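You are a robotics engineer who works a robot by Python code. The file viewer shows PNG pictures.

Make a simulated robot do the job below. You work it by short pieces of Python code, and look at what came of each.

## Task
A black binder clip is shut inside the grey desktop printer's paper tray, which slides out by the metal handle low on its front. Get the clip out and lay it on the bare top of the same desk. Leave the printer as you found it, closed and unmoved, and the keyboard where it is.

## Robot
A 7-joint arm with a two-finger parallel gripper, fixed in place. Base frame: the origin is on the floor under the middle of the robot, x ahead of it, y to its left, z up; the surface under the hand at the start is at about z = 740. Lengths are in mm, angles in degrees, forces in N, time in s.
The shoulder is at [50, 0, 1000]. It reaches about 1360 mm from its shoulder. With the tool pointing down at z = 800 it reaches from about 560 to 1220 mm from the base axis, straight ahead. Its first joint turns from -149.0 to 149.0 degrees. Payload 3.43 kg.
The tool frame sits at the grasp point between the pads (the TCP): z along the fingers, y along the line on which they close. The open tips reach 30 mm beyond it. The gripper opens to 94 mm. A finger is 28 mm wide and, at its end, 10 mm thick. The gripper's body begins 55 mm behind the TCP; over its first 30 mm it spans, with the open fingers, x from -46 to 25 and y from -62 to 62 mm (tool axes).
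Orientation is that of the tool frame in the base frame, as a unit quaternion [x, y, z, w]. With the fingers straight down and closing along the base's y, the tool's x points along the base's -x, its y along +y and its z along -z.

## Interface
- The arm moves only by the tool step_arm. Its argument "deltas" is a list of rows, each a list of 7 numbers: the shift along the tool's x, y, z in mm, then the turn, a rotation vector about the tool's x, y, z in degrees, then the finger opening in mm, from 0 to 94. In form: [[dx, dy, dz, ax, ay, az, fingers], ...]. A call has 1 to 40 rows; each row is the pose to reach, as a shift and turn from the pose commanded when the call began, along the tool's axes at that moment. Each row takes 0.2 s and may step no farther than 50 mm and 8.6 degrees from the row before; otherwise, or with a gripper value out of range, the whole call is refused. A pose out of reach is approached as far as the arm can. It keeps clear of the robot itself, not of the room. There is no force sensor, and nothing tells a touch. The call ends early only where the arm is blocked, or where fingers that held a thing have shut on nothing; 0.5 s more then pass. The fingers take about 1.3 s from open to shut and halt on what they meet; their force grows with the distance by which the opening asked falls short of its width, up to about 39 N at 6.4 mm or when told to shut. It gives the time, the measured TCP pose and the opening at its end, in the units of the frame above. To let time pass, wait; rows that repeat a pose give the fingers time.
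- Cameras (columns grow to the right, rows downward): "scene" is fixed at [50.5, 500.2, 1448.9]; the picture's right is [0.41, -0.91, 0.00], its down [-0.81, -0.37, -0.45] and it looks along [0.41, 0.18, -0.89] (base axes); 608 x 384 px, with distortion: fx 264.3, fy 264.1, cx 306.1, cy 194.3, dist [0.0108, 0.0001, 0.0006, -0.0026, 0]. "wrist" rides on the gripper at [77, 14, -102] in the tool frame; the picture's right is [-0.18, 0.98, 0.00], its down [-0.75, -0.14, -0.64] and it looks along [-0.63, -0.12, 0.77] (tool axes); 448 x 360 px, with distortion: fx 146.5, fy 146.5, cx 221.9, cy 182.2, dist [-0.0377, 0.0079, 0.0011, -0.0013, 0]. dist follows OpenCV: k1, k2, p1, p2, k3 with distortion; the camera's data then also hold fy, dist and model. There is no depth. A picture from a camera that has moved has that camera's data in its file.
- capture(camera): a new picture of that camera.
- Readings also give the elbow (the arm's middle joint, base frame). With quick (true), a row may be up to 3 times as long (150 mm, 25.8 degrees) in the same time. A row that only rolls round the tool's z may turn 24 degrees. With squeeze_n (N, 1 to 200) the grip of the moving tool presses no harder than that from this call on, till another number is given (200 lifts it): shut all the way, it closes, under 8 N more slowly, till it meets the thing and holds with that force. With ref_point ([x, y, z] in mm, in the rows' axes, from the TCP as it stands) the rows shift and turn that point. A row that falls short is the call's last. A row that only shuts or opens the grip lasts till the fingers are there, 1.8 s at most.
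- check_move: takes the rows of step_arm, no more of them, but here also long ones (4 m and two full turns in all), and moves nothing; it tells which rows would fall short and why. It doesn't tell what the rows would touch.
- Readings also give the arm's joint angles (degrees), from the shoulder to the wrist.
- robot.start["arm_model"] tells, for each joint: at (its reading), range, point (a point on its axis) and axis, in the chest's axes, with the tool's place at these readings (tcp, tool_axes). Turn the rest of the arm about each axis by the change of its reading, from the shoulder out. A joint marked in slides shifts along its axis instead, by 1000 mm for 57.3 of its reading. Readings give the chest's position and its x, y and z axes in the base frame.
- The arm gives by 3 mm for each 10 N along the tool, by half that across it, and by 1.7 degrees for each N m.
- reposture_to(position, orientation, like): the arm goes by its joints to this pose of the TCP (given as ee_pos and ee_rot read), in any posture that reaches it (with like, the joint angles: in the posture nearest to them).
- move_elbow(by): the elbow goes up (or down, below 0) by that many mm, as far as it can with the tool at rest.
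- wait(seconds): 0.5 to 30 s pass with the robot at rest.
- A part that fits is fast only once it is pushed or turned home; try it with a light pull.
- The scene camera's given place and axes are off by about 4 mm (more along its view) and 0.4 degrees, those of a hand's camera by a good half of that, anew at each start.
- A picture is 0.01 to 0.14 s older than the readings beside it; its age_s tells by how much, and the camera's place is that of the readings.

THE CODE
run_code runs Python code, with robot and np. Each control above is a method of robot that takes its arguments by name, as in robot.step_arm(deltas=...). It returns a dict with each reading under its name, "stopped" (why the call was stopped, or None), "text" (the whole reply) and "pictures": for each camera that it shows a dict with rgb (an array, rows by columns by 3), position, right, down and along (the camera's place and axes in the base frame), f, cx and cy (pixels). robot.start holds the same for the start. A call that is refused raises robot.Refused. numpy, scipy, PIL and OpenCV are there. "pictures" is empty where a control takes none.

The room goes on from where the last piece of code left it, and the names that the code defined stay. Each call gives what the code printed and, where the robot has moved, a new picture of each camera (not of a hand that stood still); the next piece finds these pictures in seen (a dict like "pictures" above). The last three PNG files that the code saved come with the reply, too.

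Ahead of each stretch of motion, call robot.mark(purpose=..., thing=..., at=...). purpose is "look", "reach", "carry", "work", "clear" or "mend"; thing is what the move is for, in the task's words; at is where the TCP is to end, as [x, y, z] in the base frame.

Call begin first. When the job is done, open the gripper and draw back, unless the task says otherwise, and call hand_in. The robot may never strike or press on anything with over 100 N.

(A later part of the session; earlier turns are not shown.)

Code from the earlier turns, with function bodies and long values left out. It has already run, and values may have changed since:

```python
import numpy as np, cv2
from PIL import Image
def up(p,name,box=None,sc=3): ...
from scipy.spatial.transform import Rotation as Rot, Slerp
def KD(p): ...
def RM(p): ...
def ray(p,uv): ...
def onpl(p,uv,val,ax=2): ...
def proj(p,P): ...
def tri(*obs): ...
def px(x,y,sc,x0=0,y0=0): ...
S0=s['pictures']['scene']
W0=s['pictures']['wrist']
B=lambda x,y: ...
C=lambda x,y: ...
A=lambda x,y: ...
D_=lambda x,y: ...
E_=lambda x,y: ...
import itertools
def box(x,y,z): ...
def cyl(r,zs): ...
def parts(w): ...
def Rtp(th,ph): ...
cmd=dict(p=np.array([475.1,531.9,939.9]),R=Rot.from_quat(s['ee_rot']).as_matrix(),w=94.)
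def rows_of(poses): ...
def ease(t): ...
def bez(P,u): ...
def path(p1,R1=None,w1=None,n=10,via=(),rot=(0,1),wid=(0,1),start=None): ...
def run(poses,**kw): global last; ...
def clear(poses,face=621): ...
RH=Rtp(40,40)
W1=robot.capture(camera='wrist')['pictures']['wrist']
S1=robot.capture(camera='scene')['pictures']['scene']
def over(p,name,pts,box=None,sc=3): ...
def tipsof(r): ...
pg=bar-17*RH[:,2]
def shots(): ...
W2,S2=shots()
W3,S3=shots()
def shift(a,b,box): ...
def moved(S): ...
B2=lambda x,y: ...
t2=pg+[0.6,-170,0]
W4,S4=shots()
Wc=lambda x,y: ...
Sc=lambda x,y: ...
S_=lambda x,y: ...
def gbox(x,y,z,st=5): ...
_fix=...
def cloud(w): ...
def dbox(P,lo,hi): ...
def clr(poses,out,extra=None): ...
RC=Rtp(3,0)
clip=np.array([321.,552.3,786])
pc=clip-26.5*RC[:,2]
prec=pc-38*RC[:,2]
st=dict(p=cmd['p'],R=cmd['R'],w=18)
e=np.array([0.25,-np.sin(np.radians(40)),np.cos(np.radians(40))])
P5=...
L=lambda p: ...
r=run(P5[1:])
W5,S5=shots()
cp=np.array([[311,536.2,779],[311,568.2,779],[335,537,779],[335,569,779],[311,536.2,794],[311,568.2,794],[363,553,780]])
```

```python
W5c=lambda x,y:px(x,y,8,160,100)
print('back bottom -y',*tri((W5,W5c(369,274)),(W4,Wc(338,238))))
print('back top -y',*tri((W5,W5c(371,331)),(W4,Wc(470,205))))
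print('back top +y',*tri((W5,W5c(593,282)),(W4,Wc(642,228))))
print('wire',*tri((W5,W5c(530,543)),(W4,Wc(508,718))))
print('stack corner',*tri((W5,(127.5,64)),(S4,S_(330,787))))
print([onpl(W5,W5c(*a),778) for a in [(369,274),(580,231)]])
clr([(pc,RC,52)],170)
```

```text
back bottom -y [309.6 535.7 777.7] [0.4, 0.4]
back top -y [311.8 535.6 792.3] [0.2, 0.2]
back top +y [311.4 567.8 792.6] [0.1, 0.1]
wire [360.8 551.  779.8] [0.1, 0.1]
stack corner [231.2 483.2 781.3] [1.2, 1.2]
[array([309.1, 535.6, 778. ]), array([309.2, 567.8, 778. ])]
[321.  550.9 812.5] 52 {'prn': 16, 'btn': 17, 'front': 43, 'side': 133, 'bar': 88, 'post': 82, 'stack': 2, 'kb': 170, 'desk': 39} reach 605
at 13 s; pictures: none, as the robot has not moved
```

```python
pc=np.array([319.5,550.3,811.5])
robot.mark(purpose="reach",thing="the black binder clip",at=L(pc))
P6=path(pc,RC,44,n=5,wid=(.2,.6))+[(pc,RC,0)]
r=run(P6,squeeze_n=20)
W6,S6=shots()
up(W6,'a.png',(160,100,290,220),8)
# plan the carry
clipT=(gbox((309,362),(535.7,567.8),(778,792))-pc)@RC
RP=Rtp(0,0);pp=np.array([560,372,777.])
P7=path(pp+[0,0,12],RP,0,n=16,via=[pc+[0,-5,90],[350,510,915],[540,380,905],pp+[0,0,100]])
clr([(p,R,32) for p,R,w in P7],170,clipT)
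over(S5,'b.png',[[550,356,742],[550,388,742],[603,372,742]],(260,60,500,320),4)
```

```text
stopped None t 15.6 pos [318.9, 551.5, 810.4] err [-0.6  1.2 -1.1] rot err [-0.1  0.  -0.2] grip 31.6 q [-63.5, 91.0, 3.0, 3.0, 1.3, -88.4, 63.8]
[319.5 550.  815.8] 32 {'prn': 17, 'btn': 18, 'front': 52, 'side': 116, 'bar': 98, 'post': 88, 'stack': 3, 'kb': 143, 'desk': 40} reach 603
[320.  548.9 827.5] 32 {'prn': 18, 'btn': 18, 'front': 53, 'side': 115, 'bar': 99, 'post': 87, 'stack': 15, 'kb': 144, 'desk': 52} reach 603
[322.3 545.7 844.3] 32 {'prn': 26, 'btn': 20, 'front': 54, 'side': 113, 'bar': 99, 'post': 86, 'stack': 32, 'kb': 145, 'desk': 69} reach 603
[329.1 538.7 862.5] 32 {'prn': 34, 'btn': 26, 'front': 51, 'side': 108, 'bar': 99, 'post': 86, 'stack': 50, 'kb': 145, 'desk': 87} reach 602
[343.6 525.8 879. ] 32 {'prn': 46, 'btn': 38, 'front': 49, 'side': 99, 'bar': 97, 'post': 84, 'stack': 66, 'kb': 140, 'desk': 103} reach 600
[368.3 505.8 890.9] 32 {'prn': 66, 'btn': 57, 'front': 49, 'side': 83, 'bar': 92, 'post': 79, 'stack': 78, 'kb': 127, 'desk': 115} reach 598
[402.8 479.6 897. ] 32 {'prn': 92, 'btn': 83, 'front': 51, 'side': 64, 'bar': 85, 'post': 78, 'stack': 84, 'kb': 109, 'desk': 121} reach 598
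[443.  450.3 896.7] 32 {'prn': 121, 'btn': 112, 'front': 50, 'side': 55, 'bar': 85, 'post': 84, 'stack': 85, 'kb': 93, 'desk': 121} reach 602
[482.8 422.4 890. ] 32 {'prn': 149, 'btn': 140, 'front': 44, 'side': 56, 'bar': 103, 'post': 102, 'stack': 91, 'kb': 84, 'desk': 114} reach 608
[516.  399.9 877.8] 32 {'prn': 168, 'btn': 164, 'front': 43, 'side': 57, 'bar': 122, 'post': 122, 'stack': 106, 'kb': 76, 'desk': 102} reach 617
[539.  384.8 861.2] 32 {'prn': 179, 'btn': 183, 'front': 50, 'side': 66, 'bar': 136, 'post': 136, 'stack': 119, 'kb': 66, 'desk': 85} reach 624
[552.  376.6 841.8] 32 {'prn': 185, 'btn': 191, 'front': 61, 'side': 75, 'bar': 144, 'post': 144, 'stack': 127, 'kb': 55, 'desk': 66} reach 628
[557.8 373.2 822.1] 32 {'prn': 188, 'btn': 193, 'front': 65, 'side': 79, 'bar': 142, 'post': 142, 'stack': 130, 'kb': 45, 'desk': 46} reach 630
[559.6 372.2 804.9] 32 {'prn': 189, 'btn': 194, 'front': 65, 'side': 77, 'bar': 128, 'post': 128, 'stack': 131, 'kb': 42, 'desk': 29} reach 631
[560.  372.  793.2] 32 {'prn': 189, 'btn': 194, 'front': 58, 'side': 70, 'bar': 118, 'post': 118, 'stack': 128, 'kb': 42, 'desk': 17} reach 631
[560. 372. 789.] 32 {'prn': 189, 'btn': 194, 'front': 55, 'side': 68, 'bar': 114, 'post': 115, 'stack': 126, 'kb': 42, 'desk': 13} reach 631
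at 16 s; pictures: scene, wrist, a.png, b.png
```

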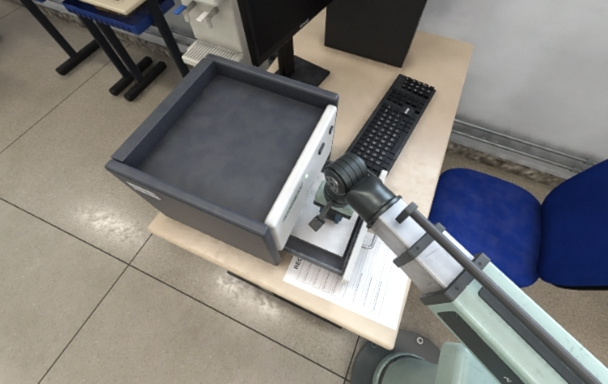

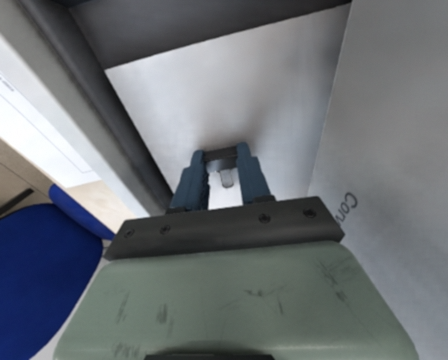

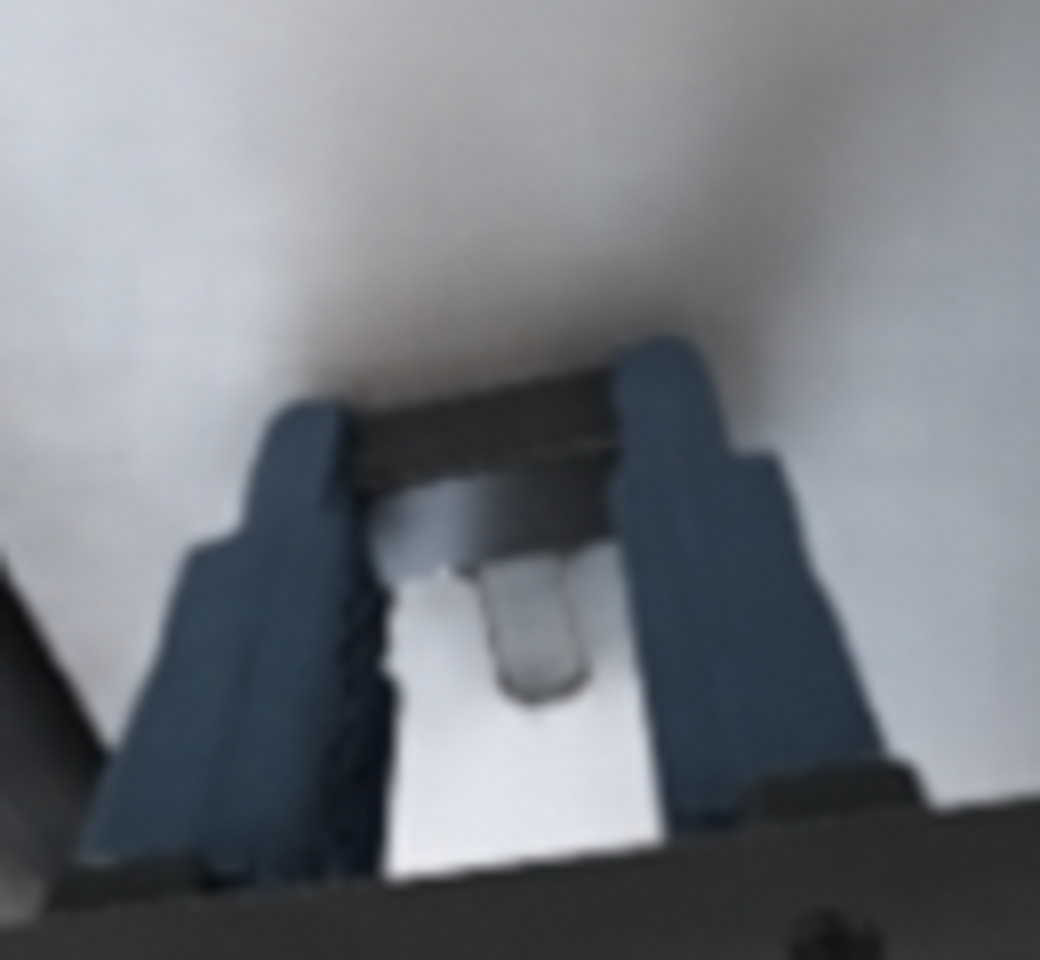

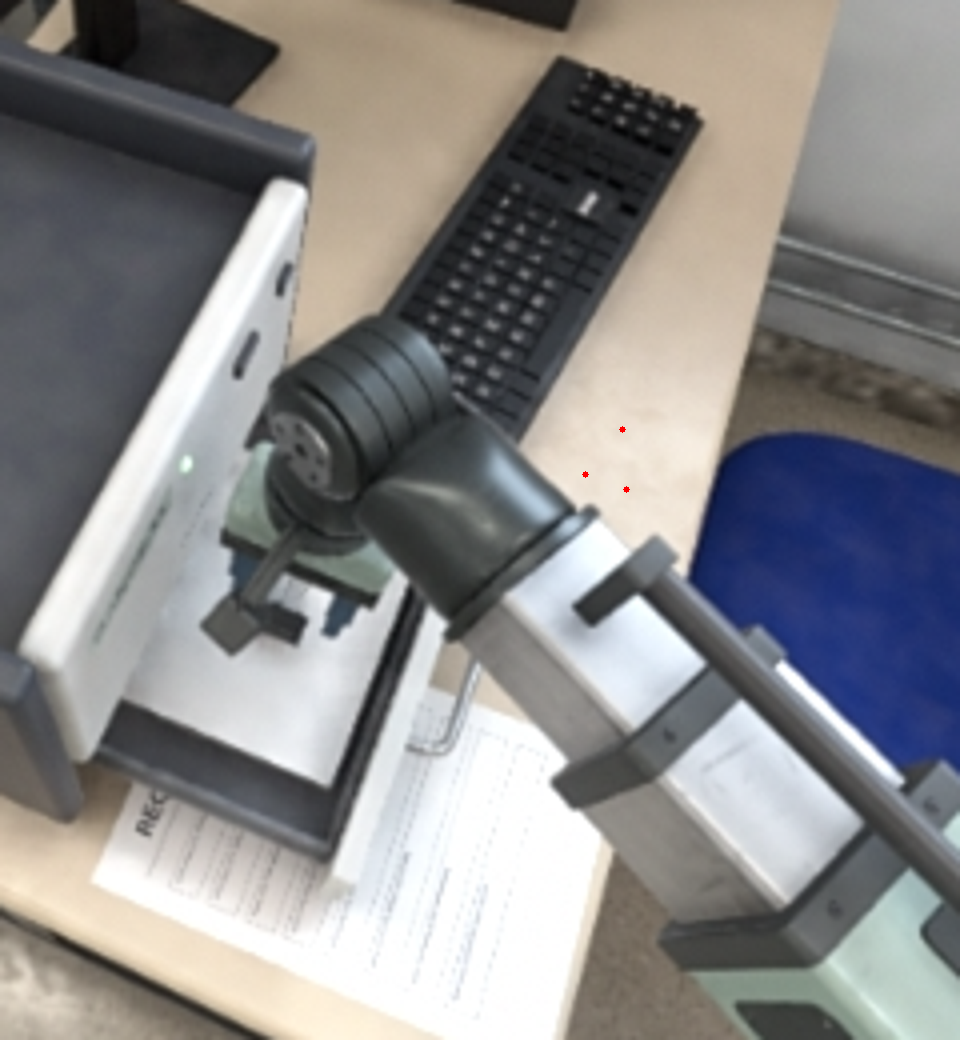

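```python
def corner(p,uv,win=4):
    g=p['rgb'].astype(np.float32)[:,:,2].copy()
    return tuple(cv2.cornerSubPix(g,np.array([[uv]],np.float32),(win,win),(-1,-1),(3,50,1e-3))[0,0])
a=corner(W0,(66.5,52));b=corner(W4,(76,175));c=corner(S1,(414,249));print(a,b,c)
print(tri((W0,a),(W4,b)),tri((W0,a),(W4,b),(S1,c)))
print(tri((W1,C(567,35)),(W2,corner(W2,(186,0.5))))) if 0 else None
print('form box',tri((W3,C(248,461)),(W4,corner(W4,(137,152),3))))
pp=np.array([470,376,774.])
P7=path(pp,RP,0,n=17,via=[pc+[0,-5,85],[340,515,905],[455,385,900],pp+[0,0,90]])
clr([(p,R,32) for p,R,w in P7],170,clipT)
print('regrasp clearance over clip',dbox(cloud(19)@RH.T+t2,(458,358,740),(515,394,757)))
print(robot.check_move(deltas=rows_of(P7))['text'])
```

```text
(np.float32(66.5), np.float32(52.0)) (np.float32(75.678055), np.float32(175.29652)) (np.float32(414.0), np.float32(249.0))
(array([340.1, 307.6, 736.4]), [1.6, 1.6]) (array([341.4, 310.2, 741.2]), [2.2, 1.9, 1.1])
form box (array([321.7, 354. , 732.1]), [0.3, 0.3])
[319.5 550.1 815.1] 32 {'prn': 17, 'btn': 18, 'front': 52, 'side': 116, 'bar': 98, 'post': 88, 'stack': 3, 'kb': 143, 'desk': 40} reach 603
[319.8 549.1 825. ] 32 {'prn': 18, 'btn': 18, 'front': 53, 'side': 116, 'bar': 99, 'post': 87, 'stack': 12, 'kb': 144, 'desk': 49} reach 603
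[320.9 546.7 839.3] 32 {'prn': 22, 'btn': 19, 'front': 55, 'side': 115, 'bar': 99, 'post': 86, 'stack': 27, 'kb': 146, 'desk': 64} reach 603
[324.3 541.5 855.2] 32 {'prn': 31, 'btn': 24, 'front': 51, 'side': 112, 'bar': 98, 'post': 86, 'stack': 43, 'kb': 147, 'desk': 80} reach 601
[331.5 531.6 870.1] 32 {'prn': 41, 'btn': 32, 'front': 48, 'side': 108, 'bar': 96, 'post': 84, 'stack': 57, 'kb': 146, 'desk': 94} reach 598
[344.  515.8 881.7] 32 {'prn': 56, 'btn': 48, 'front': 45, 'side': 100, 'bar': 91, 'post': 79, 'stack': 69, 'kb': 141, 'desk': 106} reach 593
[362.1 493.9 888.6] 32 {'prn': 78, 'btn': 69, 'front': 44, 'side': 87, 'bar': 83, 'post': 74, 'stack': 76, 'kb': 130, 'desk': 113} reach 585
[384.5 467.8 890.1] 32 {'prn': 104, 'btn': 95, 'front': 44, 'side': 70, 'bar': 75, 'post': 70, 'stack': 77, 'kb': 115, 'desk': 114} reach 578
[408.4 440.8 885.9] 32 {'prn': 131, 'btn': 122, 'front': 39, 'side': 53, 'bar': 66, 'post': 66, 'stack': 77, 'kb': 97, 'desk': 110} reach 571
[430.4 416.5 876.3] 32 {'prn': 152, 'btn': 146, 'front': 34, 'side': 49, 'bar': 60, 'post': 60, 'stack': 78, 'kb': 78, 'desk': 100} reach 566
[447.7 398.  861.8] 32 {'prn': 166, 'btn': 162, 'front': 32, 'side': 52, 'bar': 58, 'post': 58, 'stack': 78, 'kb': 63, 'desk': 86} reach 564
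[459.4 385.9 843.8] 32 {'prn': 174, 'btn': 169, 'front': 38, 'side': 55, 'bar': 56, 'post': 56, 'stack': 78, 'kb': 54, 'desk': 68} reach 563
[465.9 379.6 824. ] 32 {'prn': 180, 'btn': 171, 'front': 42, 'side': 60, 'bar': 57, 'post': 57, 'stack': 78, 'kb': 48, 'desk': 48} reach 563
[468.8 376.9 804.8] 32 {'prn': 182, 'btn': 173, 'front': 42, 'side': 59, 'bar': 60, 'post': 60, 'stack': 80, 'kb': 43, 'desk': 28} reach 563
[469.8 376.1 788.6] 32 {'prn': 182, 'btn': 173, 'front': 39, 'side': 54, 'bar': 60, 'post': 60, 'stack': 77, 'kb': 43, 'desk': 12} reach 564
[470.  376.  777.8] 32 {'prn': 182, 'btn': 173, 'front': 31, 'side': 48, 'bar': 60, 'post': 60, 'stack': 76, 'kb': 40, 'desk': 1} reach 564
[470. 376. 774.] 32 {'prn': 182, 'btn': 173, 'front': 29, 'side': 46, 'bar': 60, 'post': 60, 'stack': 75, 'kb': 39, 'desk': -2} reach 564
regrasp clearance over clip 31.39121130009502
every row is in reach
at 16 s; pictures: scene, wrist
```

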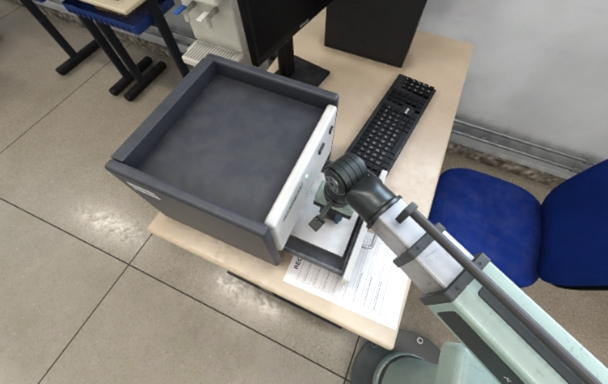

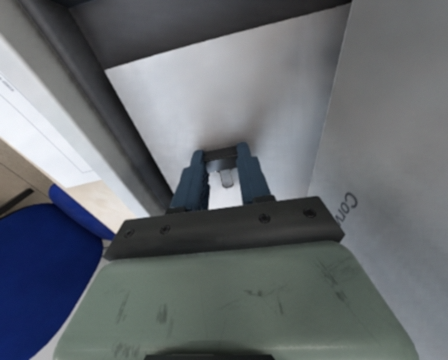

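```python
pp=np.array([470,376,773.])
robot.mark(purpose="carry",thing="the black binder clip, to the bare desk top",at=L(pp))
P7=path(pp,RP,0,n=17,via=[pc+[0,-5,85],[340,515,905],[455,385,900],pp+[0,0,80]])
r=run(P7)
W7,S7=shots()
up(W7,'a.png',(160,100,290,220),8);up(S7,'b.png',(330,130,480,280),6);up(W7,'c.png',None,3)
```

```text
stopped None t 19.3 pos [468.4, 377.4, 774.2] err [-1.6  1.4  1.2] rot err [-0.1  0.1  0. ] grip 31.6 q [-42.0, 87.3, 1.9, 1.9, 0.0, -87.4, 42.1]
at 19 s; pictures: scene, wrist, a.png, b.png, c.png
```

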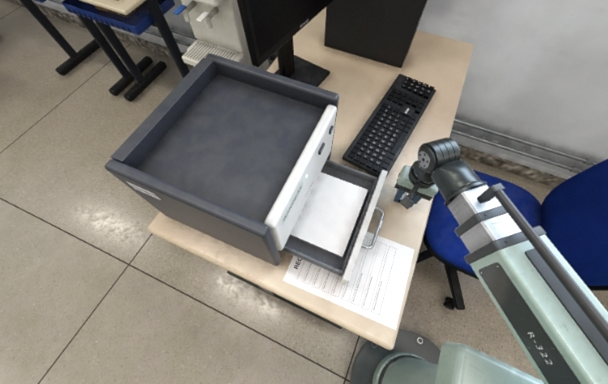

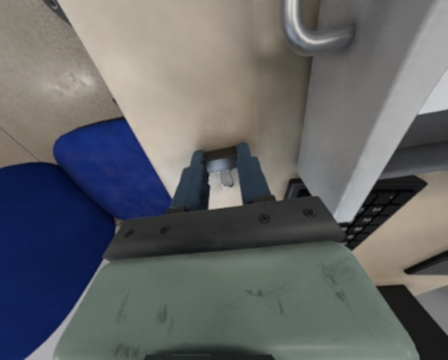

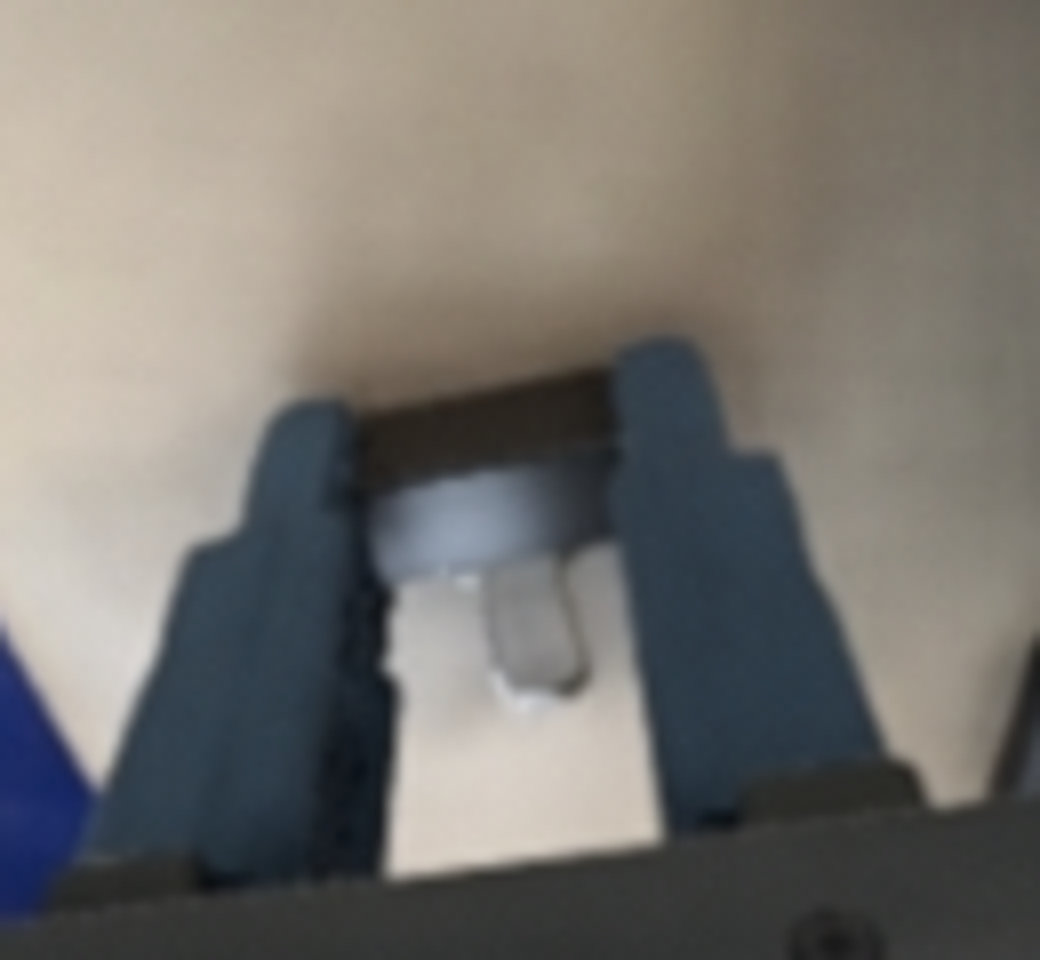

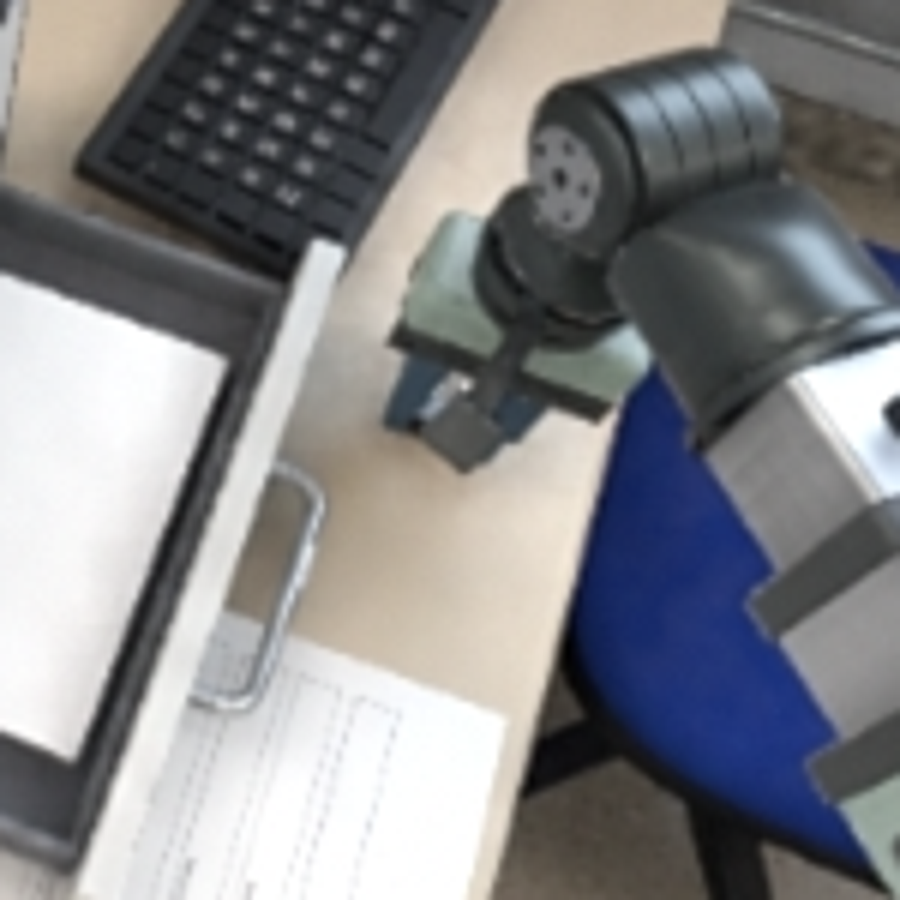

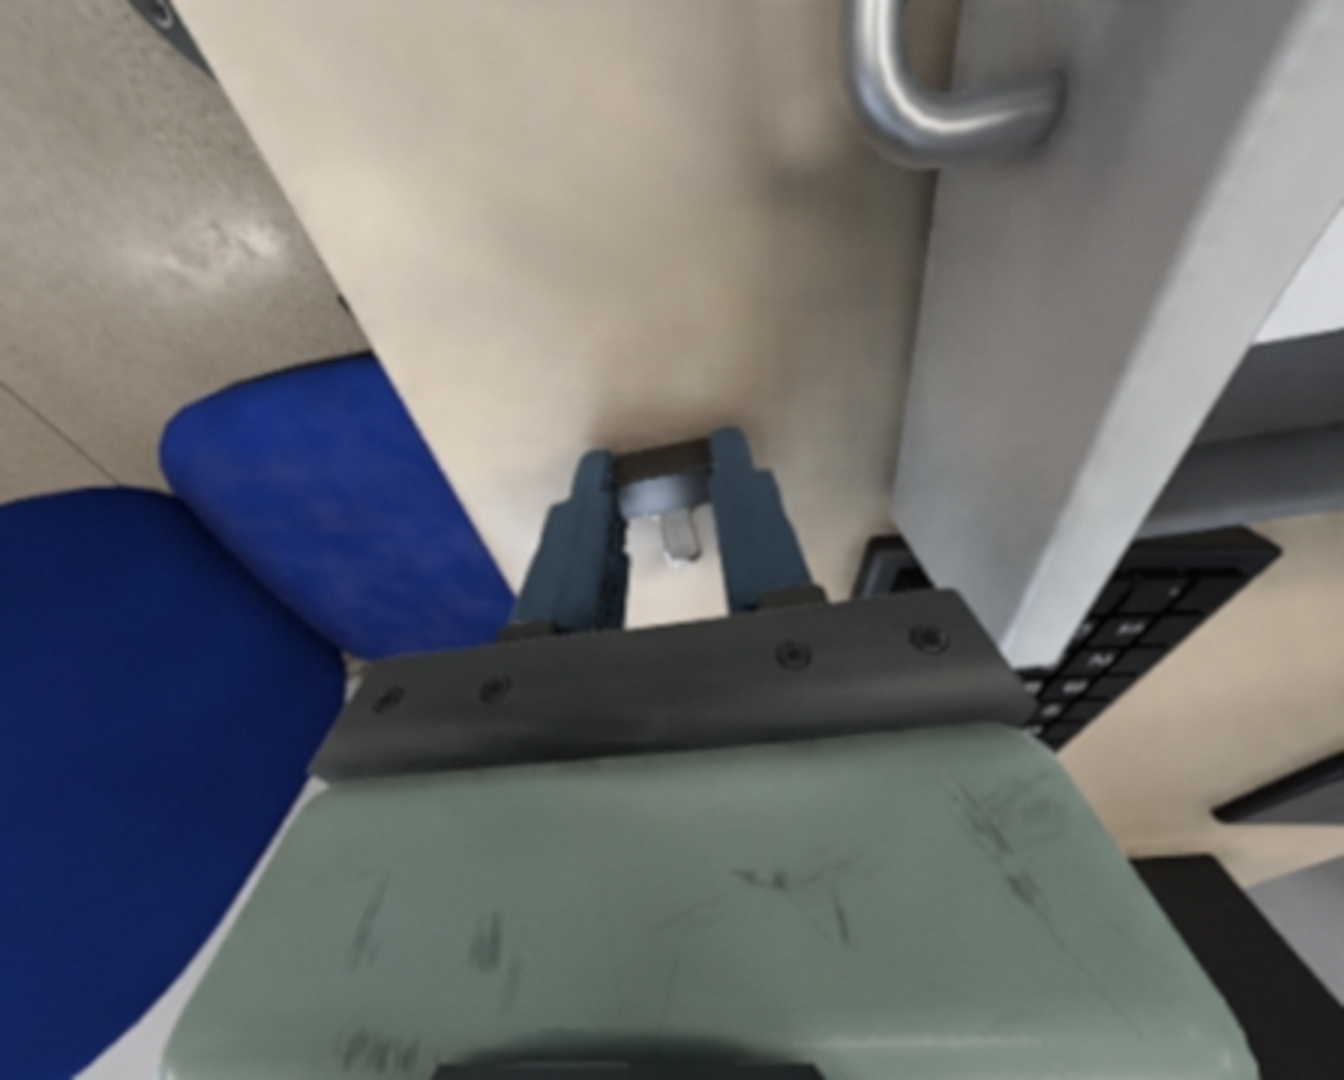

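```python
print('handle shift px',shift(S4,S7,(340,262,356,286)), onpl(W7,C(1062,100),782),onpl(W7,C(878,10),782))
st=dict(p=cmd['p'],R=cmd['R'],w=46)
P8=[(cmd['p'],RP,46)]+path(t2,RH,19,n=16,via=[pp+[0,0,55],[440,378,845],t2+65*e,t2+38*e],rot=(.15,.82),wid=(.3,.62),start=st)
clr(P8,170)
print([round(dbox(cloud(w)@R.T+p,(458,361,740),(513,393,755))) for p,R,w in P8])
print(robot.check_move(deltas=rows_of(P8))['text'])
print(max(np.degrees(Rot.from_matrix(a[1].T@b[1]).magnitude()) for a,b in zip(P8,P8[1:])))
```

```text
handle shift px [0.09, 0.12] [393.3 454.1 782. ] [379.2 425.2 782. ]
[470. 376. 773.] 46 {'prn': 182, 'btn': 173, 'front': 28, 'side': 46, 'bar': 59, 'post': 59, 'stack': 69, 'kb': 34, 'desk': 1} reach 564
[470.  376.  775.6] 46 {'prn': 182, 'btn': 173, 'front': 30, 'side': 47, 'bar': 59, 'post': 59, 'stack': 69, 'kb': 34, 'desk': 4} reach 564
[469.6 376.  782.9] 46 {'prn': 182, 'btn': 173, 'front': 35, 'side': 51, 'bar': 59, 'post': 59, 'stack': 69, 'kb': 36, 'desk': 11} reach 564
[467.8 376.1 793.6] 46 {'prn': 183, 'btn': 174, 'front': 36, 'side': 53, 'bar': 57, 'post': 58, 'stack': 71, 'kb': 39, 'desk': 21} reach 562
[463.5 376.2 805.6] 46 {'prn': 188, 'btn': 179, 'front': 36, 'side': 53, 'bar': 52, 'post': 52, 'stack': 72, 'kb': 42, 'desk': 32} reach 560
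[455.4 376.3 817.1] 45 {'prn': 197, 'btn': 189, 'front': 37, 'side': 56, 'bar': 42, 'post': 42, 'stack': 72, 'kb': 51, 'desk': 41} reach 555
[443.  376.5 826.3] 40 {'prn': 201, 'btn': 200, 'front': 38, 'side': 62, 'bar': 32, 'post': 33, 'stack': 73, 'kb': 68, 'desk': 48} reach 549
[427. 377. 832.] 34 {'prn': 205, 'btn': 203, 'front': 38, 'side': 72, 'bar': 30, 'post': 31, 'stack': 76, 'kb': 87, 'desk': 51} reach 542
[409.5 378.3 833.7] 29 {'prn': 207, 'btn': 206, 'front': 37, 'side': 87, 'bar': 28, 'post': 29, 'stack': 76, 'kb': 106, 'desk': 52} reach 535
[392.7 380.9 831.6] 24 {'prn': 205, 'btn': 208, 'front': 35, 'side': 100, 'bar': 24, 'post': 25, 'stack': 74, 'kb': 124, 'desk': 50} reach 530
[379.  385.2 826.4] 19 {'prn': 201, 'btn': 209, 'front': 31, 'side': 99, 'bar': 19, 'post': 23, 'stack': 70, 'kb': 122, 'desk': 46} reach 529
[369.  390.8 819.2] 19 {'prn': 194, 'btn': 209, 'front': 24, 'side': 90, 'bar': 12, 'post': 26, 'stack': 62, 'kb': 113, 'desk': 39} reach 531
[362.6 397.2 811.2] 19 {'prn': 187, 'btn': 208, 'front': 17, 'side': 81, 'bar': 6, 'post': 26, 'stack': 53, 'kb': 104, 'desk': 32} reach 535
[358.7 403.4 803.6] 19 {'prn': 181, 'btn': 206, 'front': 11, 'side': 74, 'bar': 3, 'post': 24, 'stack': 45, 'kb': 98, 'desk': 25} reach 539
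[356.3 408.6 797.4] 19 {'prn': 176, 'btn': 204, 'front': 6, 'side': 68, 'bar': 3, 'post': 20, 'stack': 38, 'kb': 94, 'desk': 18} reach 541
[355.  412.  793.4] 19 {'prn': 173, 'btn': 203, 'front': 3, 'side': 65, 'bar': 3, 'post': 18, 'stack': 35, 'kb': 91, 'desk': 14} reach 542
[354.5 413.1 792. ] 19 {'prn': 171, 'btn': 203, 'front': 1, 'side': 64, 'bar': 3, 'post': 17, 'stack': 33, 'kb': 90, 'desk': 13} reach 543
[6, 6, 6, 11, 20, 29, 36, 45, 60, 75, 84, 67, 52, 42, 37, 34, 33]
every row is in reach
8.14994460319377
at 19 s; pictures: scene, wrist
```

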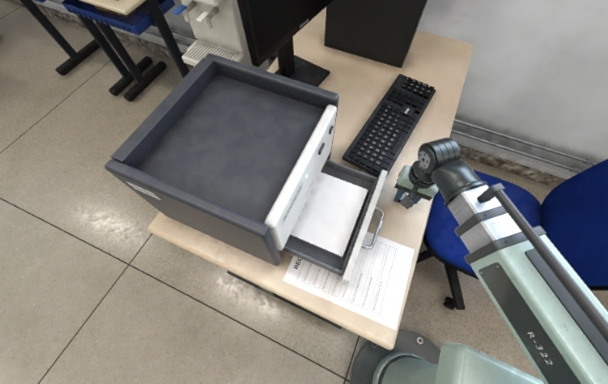

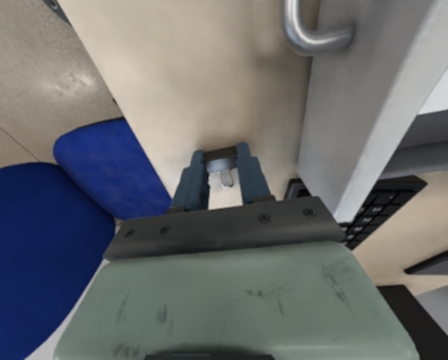

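```python
ws=[46]*6+[39,32,25]+[19]*8
P8=[(p,R,w) for (p,R,_),w in zip(P8,ws)]
robot.mark(purpose="clear",thing="the black binder clip",at=L(pp))
r=run(P8[:1])
robot.mark(purpose="reach",thing="the paper tray's metal handle",at=L(t2))
r=run(P8[1:]+[(t2,RH,0)],squeeze_n=200)
W8,S8=shots()
up(W8,'a.png',(130,30,330,230),5);up(S8,'b.png',(260,60,500,320),4)
print('handle in hand px',shift(W4,W8,(208,88,245,140)));moved(S8)
```

```text
stopped None t 20.1 pos [468.3, 376.7, 773.4] err [-1.7  0.7  0.4] rot err [-0.1  0.1  0. ] grip 46.5 q [-42.0, 87.2, 1.9, 1.9, 0.0, -87.3, 42.1]
stopped None t 24.2 pos [354.1, 414.0, 793.4] err [-0.4  0.9  1.4] rot err [ 0.2 -0.1  0. ] grip 8.7 q [-36.0, 80.4, 1.2, 1.2, 51.5, -97.6, 19.6]
handle in hand px [0.33, 2.21]
printer px shifts [[-0.03, 0.0], [-0.05, 0.02], [-0.12, 0.1]] [0.0, 0.02]
at 24 s; pictures: scene, wrist, a.png, b.png
```

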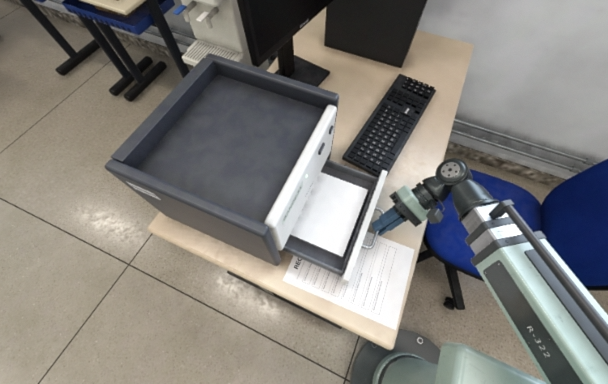

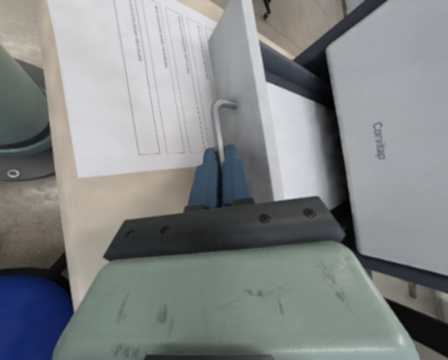

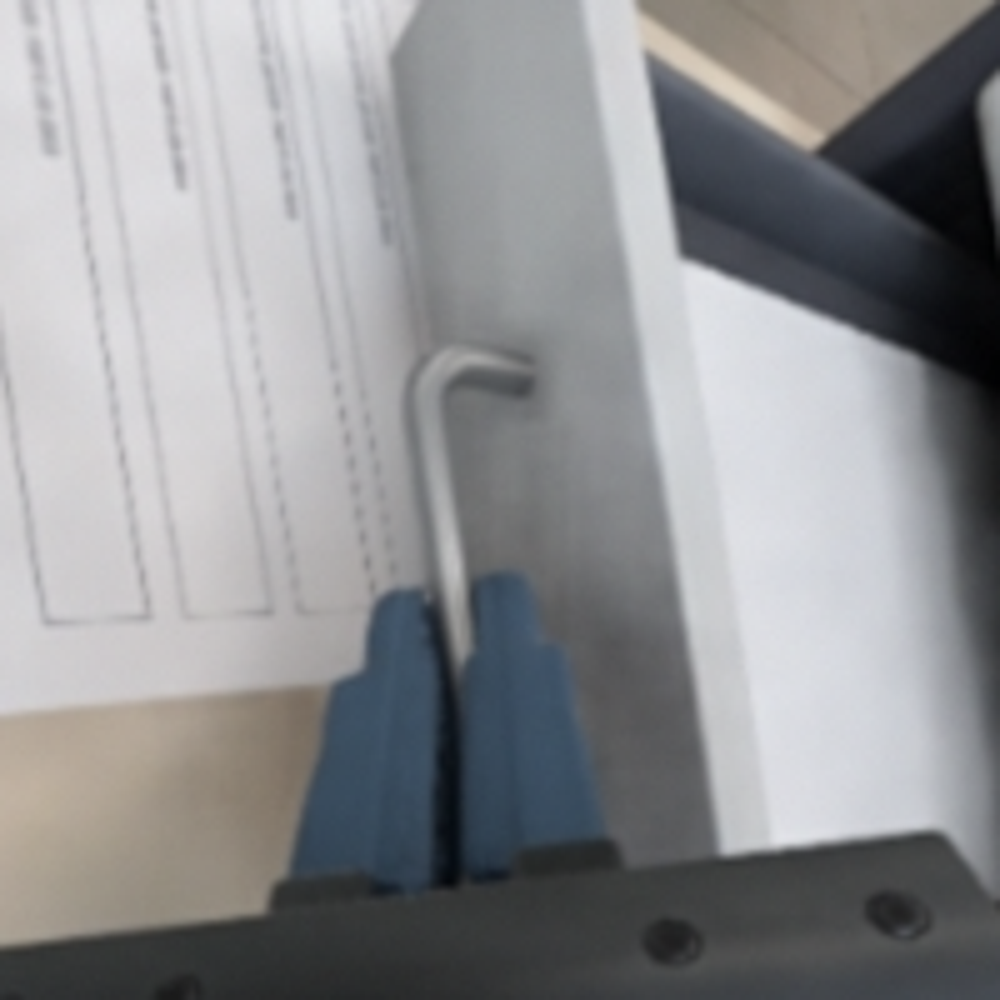

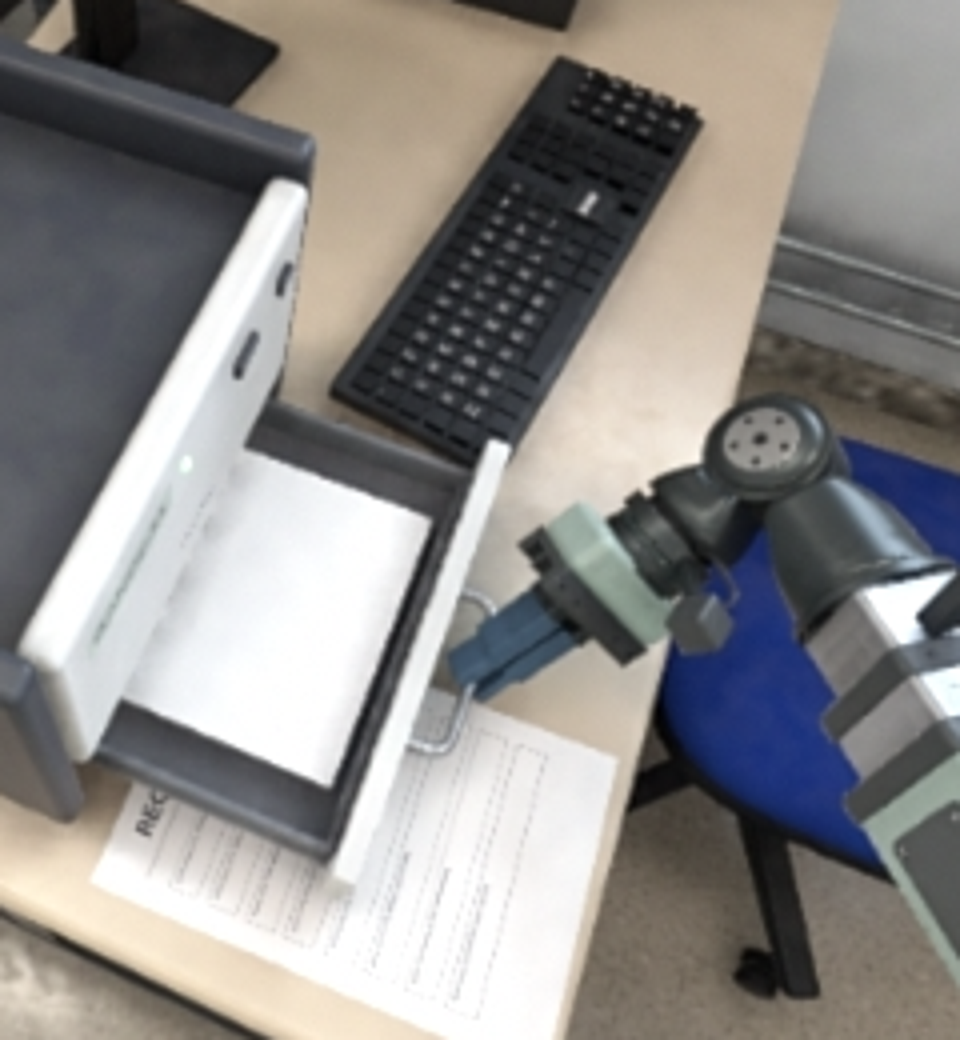

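```python
t3=pg+[0,2,0]
robot.mark(purpose="work",thing="the paper tray, pushed shut by its handle",at=L(t3))
r=run(path(t3,n=14))
W9,S9=shots()
Image.fromarray(np.hstack([cv2.resize(p['rgb'][0:220,170:340].astype(np.uint8),None,fx=4,fy=4,interpolation=cv2.INTER_CUBIC) for p in (W2,W9)])).save('a.png');up(S9,'b.png',(260,60,500,320),4)
print('handle px',shift(W2,W9,(218,88,245,115)),'logo px',shift(W2,W9,(305,80,345,170)),'scene handle',shift(S2,S9,(297,214,314,227)));moved(S9)
```

```text
stopped None t 27.2 pos [352.3, 583.5, 792.6] err [-1.6 -1.6  0.6] rot err [-0.3 -0.1  0.2] grip 8.7 q [-48.4, 82.2, 4.5, 4.5, 53.5, -89.0, 28.7]
handle px [0.98, 2.4] logo px [-0.61, 3.36] scene handle [-0.0, -0.26]
printer px shifts [[-0.0, 0.02], [-0.05, 0.02], [-0.15, 0.2]] [0.04, 0.03]
at 27 s; pictures: scene, wrist, a.png, b.png
```

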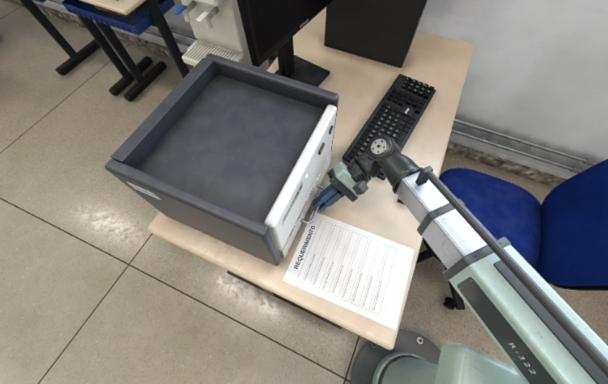

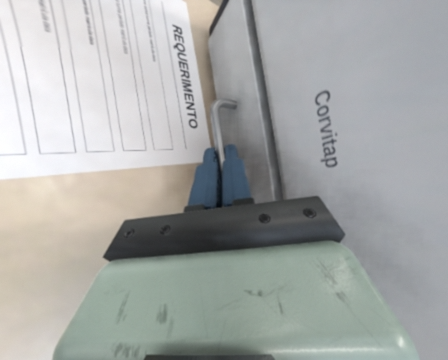

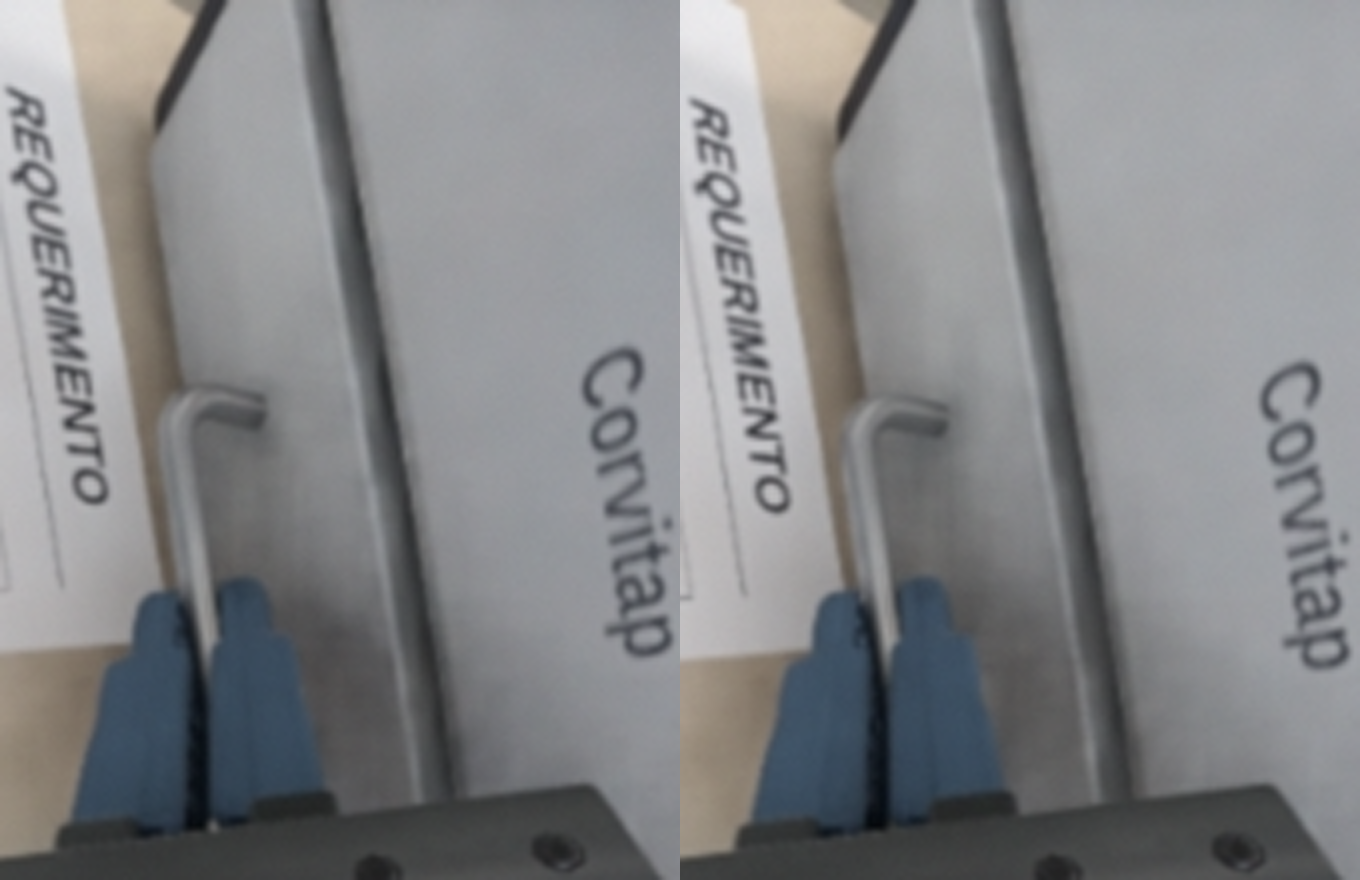

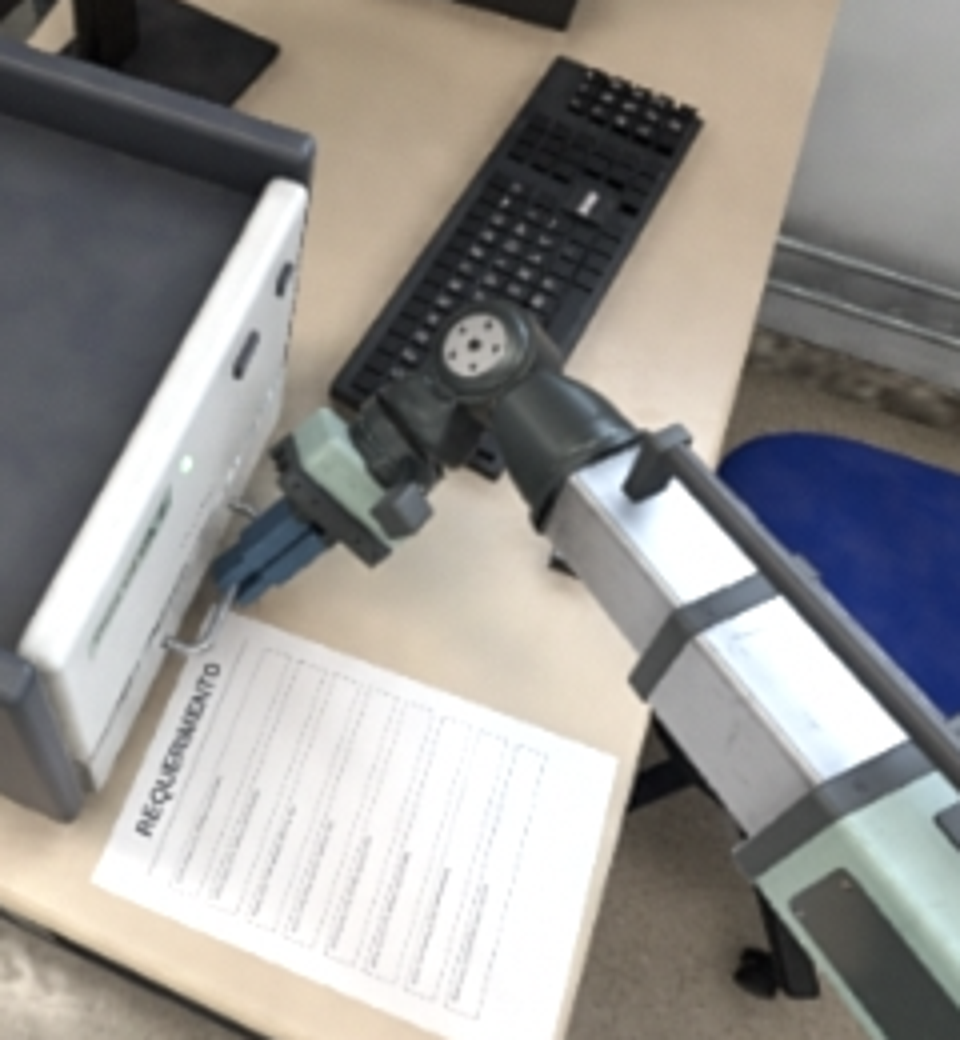

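```python
pe=pg+150*e
P10=[(t3,RH,17)]+path(pe,RH,94,n=10,via=[pg+60*e],wid=(.4,1),start=dict(p=t3,R=RH,w=17))
clr(P10,0)
robot.mark(purpose="clear",thing="the paper tray's metal handle",at=L(pe))
r=run(P10)
WA,SA=shots()
Image.fromarray(np.hstack([cv2.resize(p['rgb'][90:290,260:430].astype(np.uint8),None,fx=4.5,fy=4.5,interpolation=cv2.INTER_CUBIC) for p in (S0,SA)])).save('a.png')
moved(SA);print('handle',shift(S0,SA,(297,205,320,227)),'keyboard',shift(S1,SA,(392,68,440,95)),'paper',shift(S0,SA,(278,255,305,290)))
```

```text
[353.9 585.1 792. ] 17 {'prn': 0, 'btn': 62, 'front': 0, 'side': 63, 'bar': 1, 'post': 17, 'stack': 32, 'kb': 53, 'desk': 14} reach 657
[354.7 583.1 794.2] 17 {'prn': 2, 'btn': 64, 'front': 2, 'side': 65, 'bar': 1, 'post': 19, 'stack': 34, 'kb': 54, 'desk': 16} reach 656
[356.9 577.2 801. ] 17 {'prn': 8, 'btn': 67, 'front': 8, 'side': 71, 'bar': 1, 'post': 22, 'stack': 41, 'kb': 57, 'desk': 23} reach 652
[360.4 567.7 811.9] 17 {'prn': 18, 'btn': 69, 'front': 18, 'side': 82, 'bar': 6, 'post': 28, 'stack': 54, 'kb': 63, 'desk': 34} reach 646
[365.2 555.  826.5] 17 {'prn': 30, 'btn': 69, 'front': 30, 'side': 98, 'bar': 21, 'post': 37, 'stack': 71, 'kb': 70, 'desk': 48} reach 639
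[370.8 540.2 843.7] 30 {'prn': 40, 'btn': 69, 'front': 46, 'side': 118, 'bar': 45, 'post': 52, 'stack': 91, 'kb': 79, 'desk': 61} reach 631
[376.8 524.6 862. ] 43 {'prn': 51, 'btn': 72, 'front': 68, 'side': 138, 'bar': 70, 'post': 73, 'stack': 114, 'kb': 90, 'desk': 75} reach 624
[382.5 509.8 879.4] 55 {'prn': 61, 'btn': 77, 'front': 90, 'side': 148, 'bar': 93, 'post': 95, 'stack': 137, 'kb': 103, 'desk': 89} reach 618
[387.2 497.6 893.9] 68 {'prn': 68, 'btn': 76, 'front': 109, 'side': 159, 'bar': 113, 'post': 115, 'stack': 155, 'kb': 115, 'desk': 99} reach 613
[390.3 489.5 903.5] 81 {'prn': 71, 'btn': 71, 'front': 121, 'side': 167, 'bar': 127, 'post': 128, 'stack': 168, 'kb': 124, 'desk': 105} reach 611
[391.4 486.7 906.9] 94 {'prn': 69, 'btn': 65, 'front': 126, 'side': 170, 'bar': 134, 'post': 135, 'stack': 172, 'kb': 127, 'desk': 104} reach 610
stopped None t 30.5 pos [391.1, 486.9, 906.1] err [-0.3  0.2 -0.8] rot err [ 0.   0.  -0.1] grip 94.0 q [-39.7, 92.3, 3.2, 3.2, 53.7, -101.7, 31.7]
printer px shifts [[-0.03, -0.01], [-0.04, 0.02], [-0.17, 0.19]] [0.01, 0.02]
handle [0.21, 0.16] keyboard [-0.04, -0.01] paper [-0.02, 0.06]
at 31 s; pictures: scene, wrist, a.png
```

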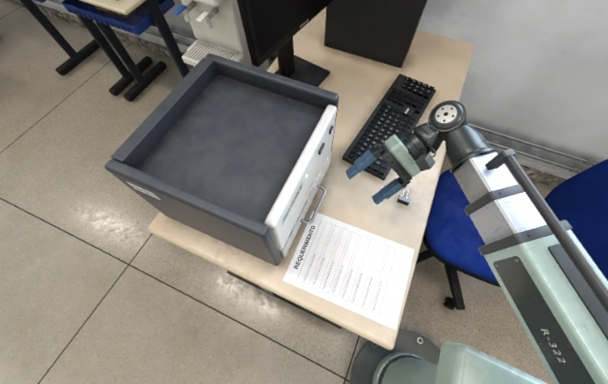

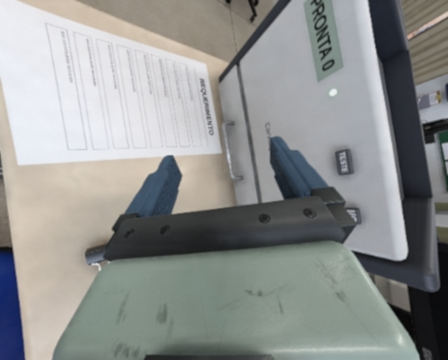

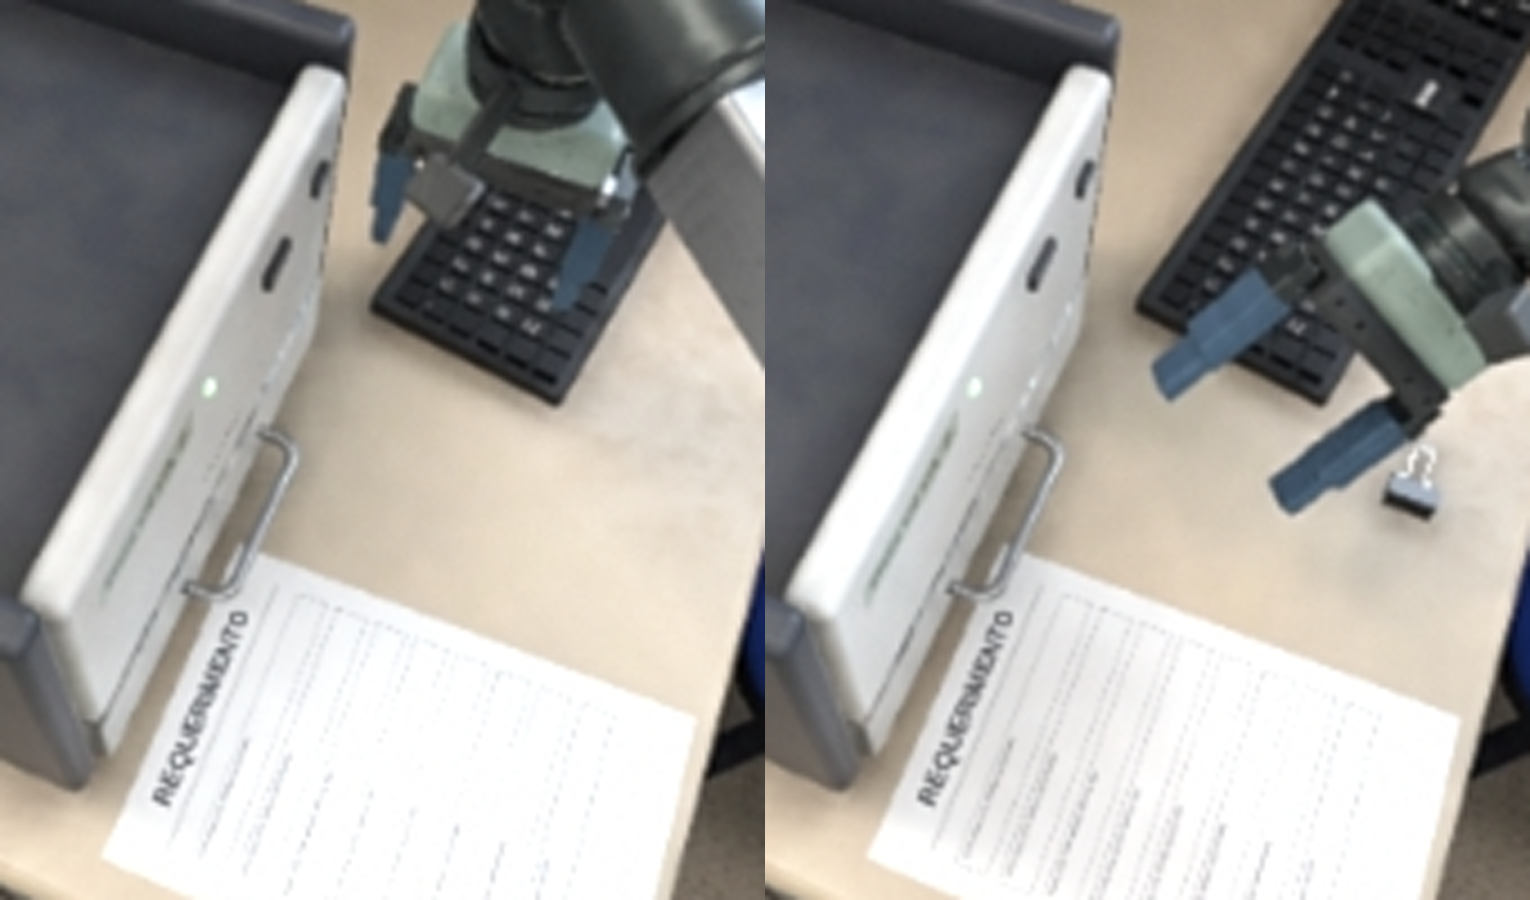

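Request:
hand_in()

```text
Handed in.
```

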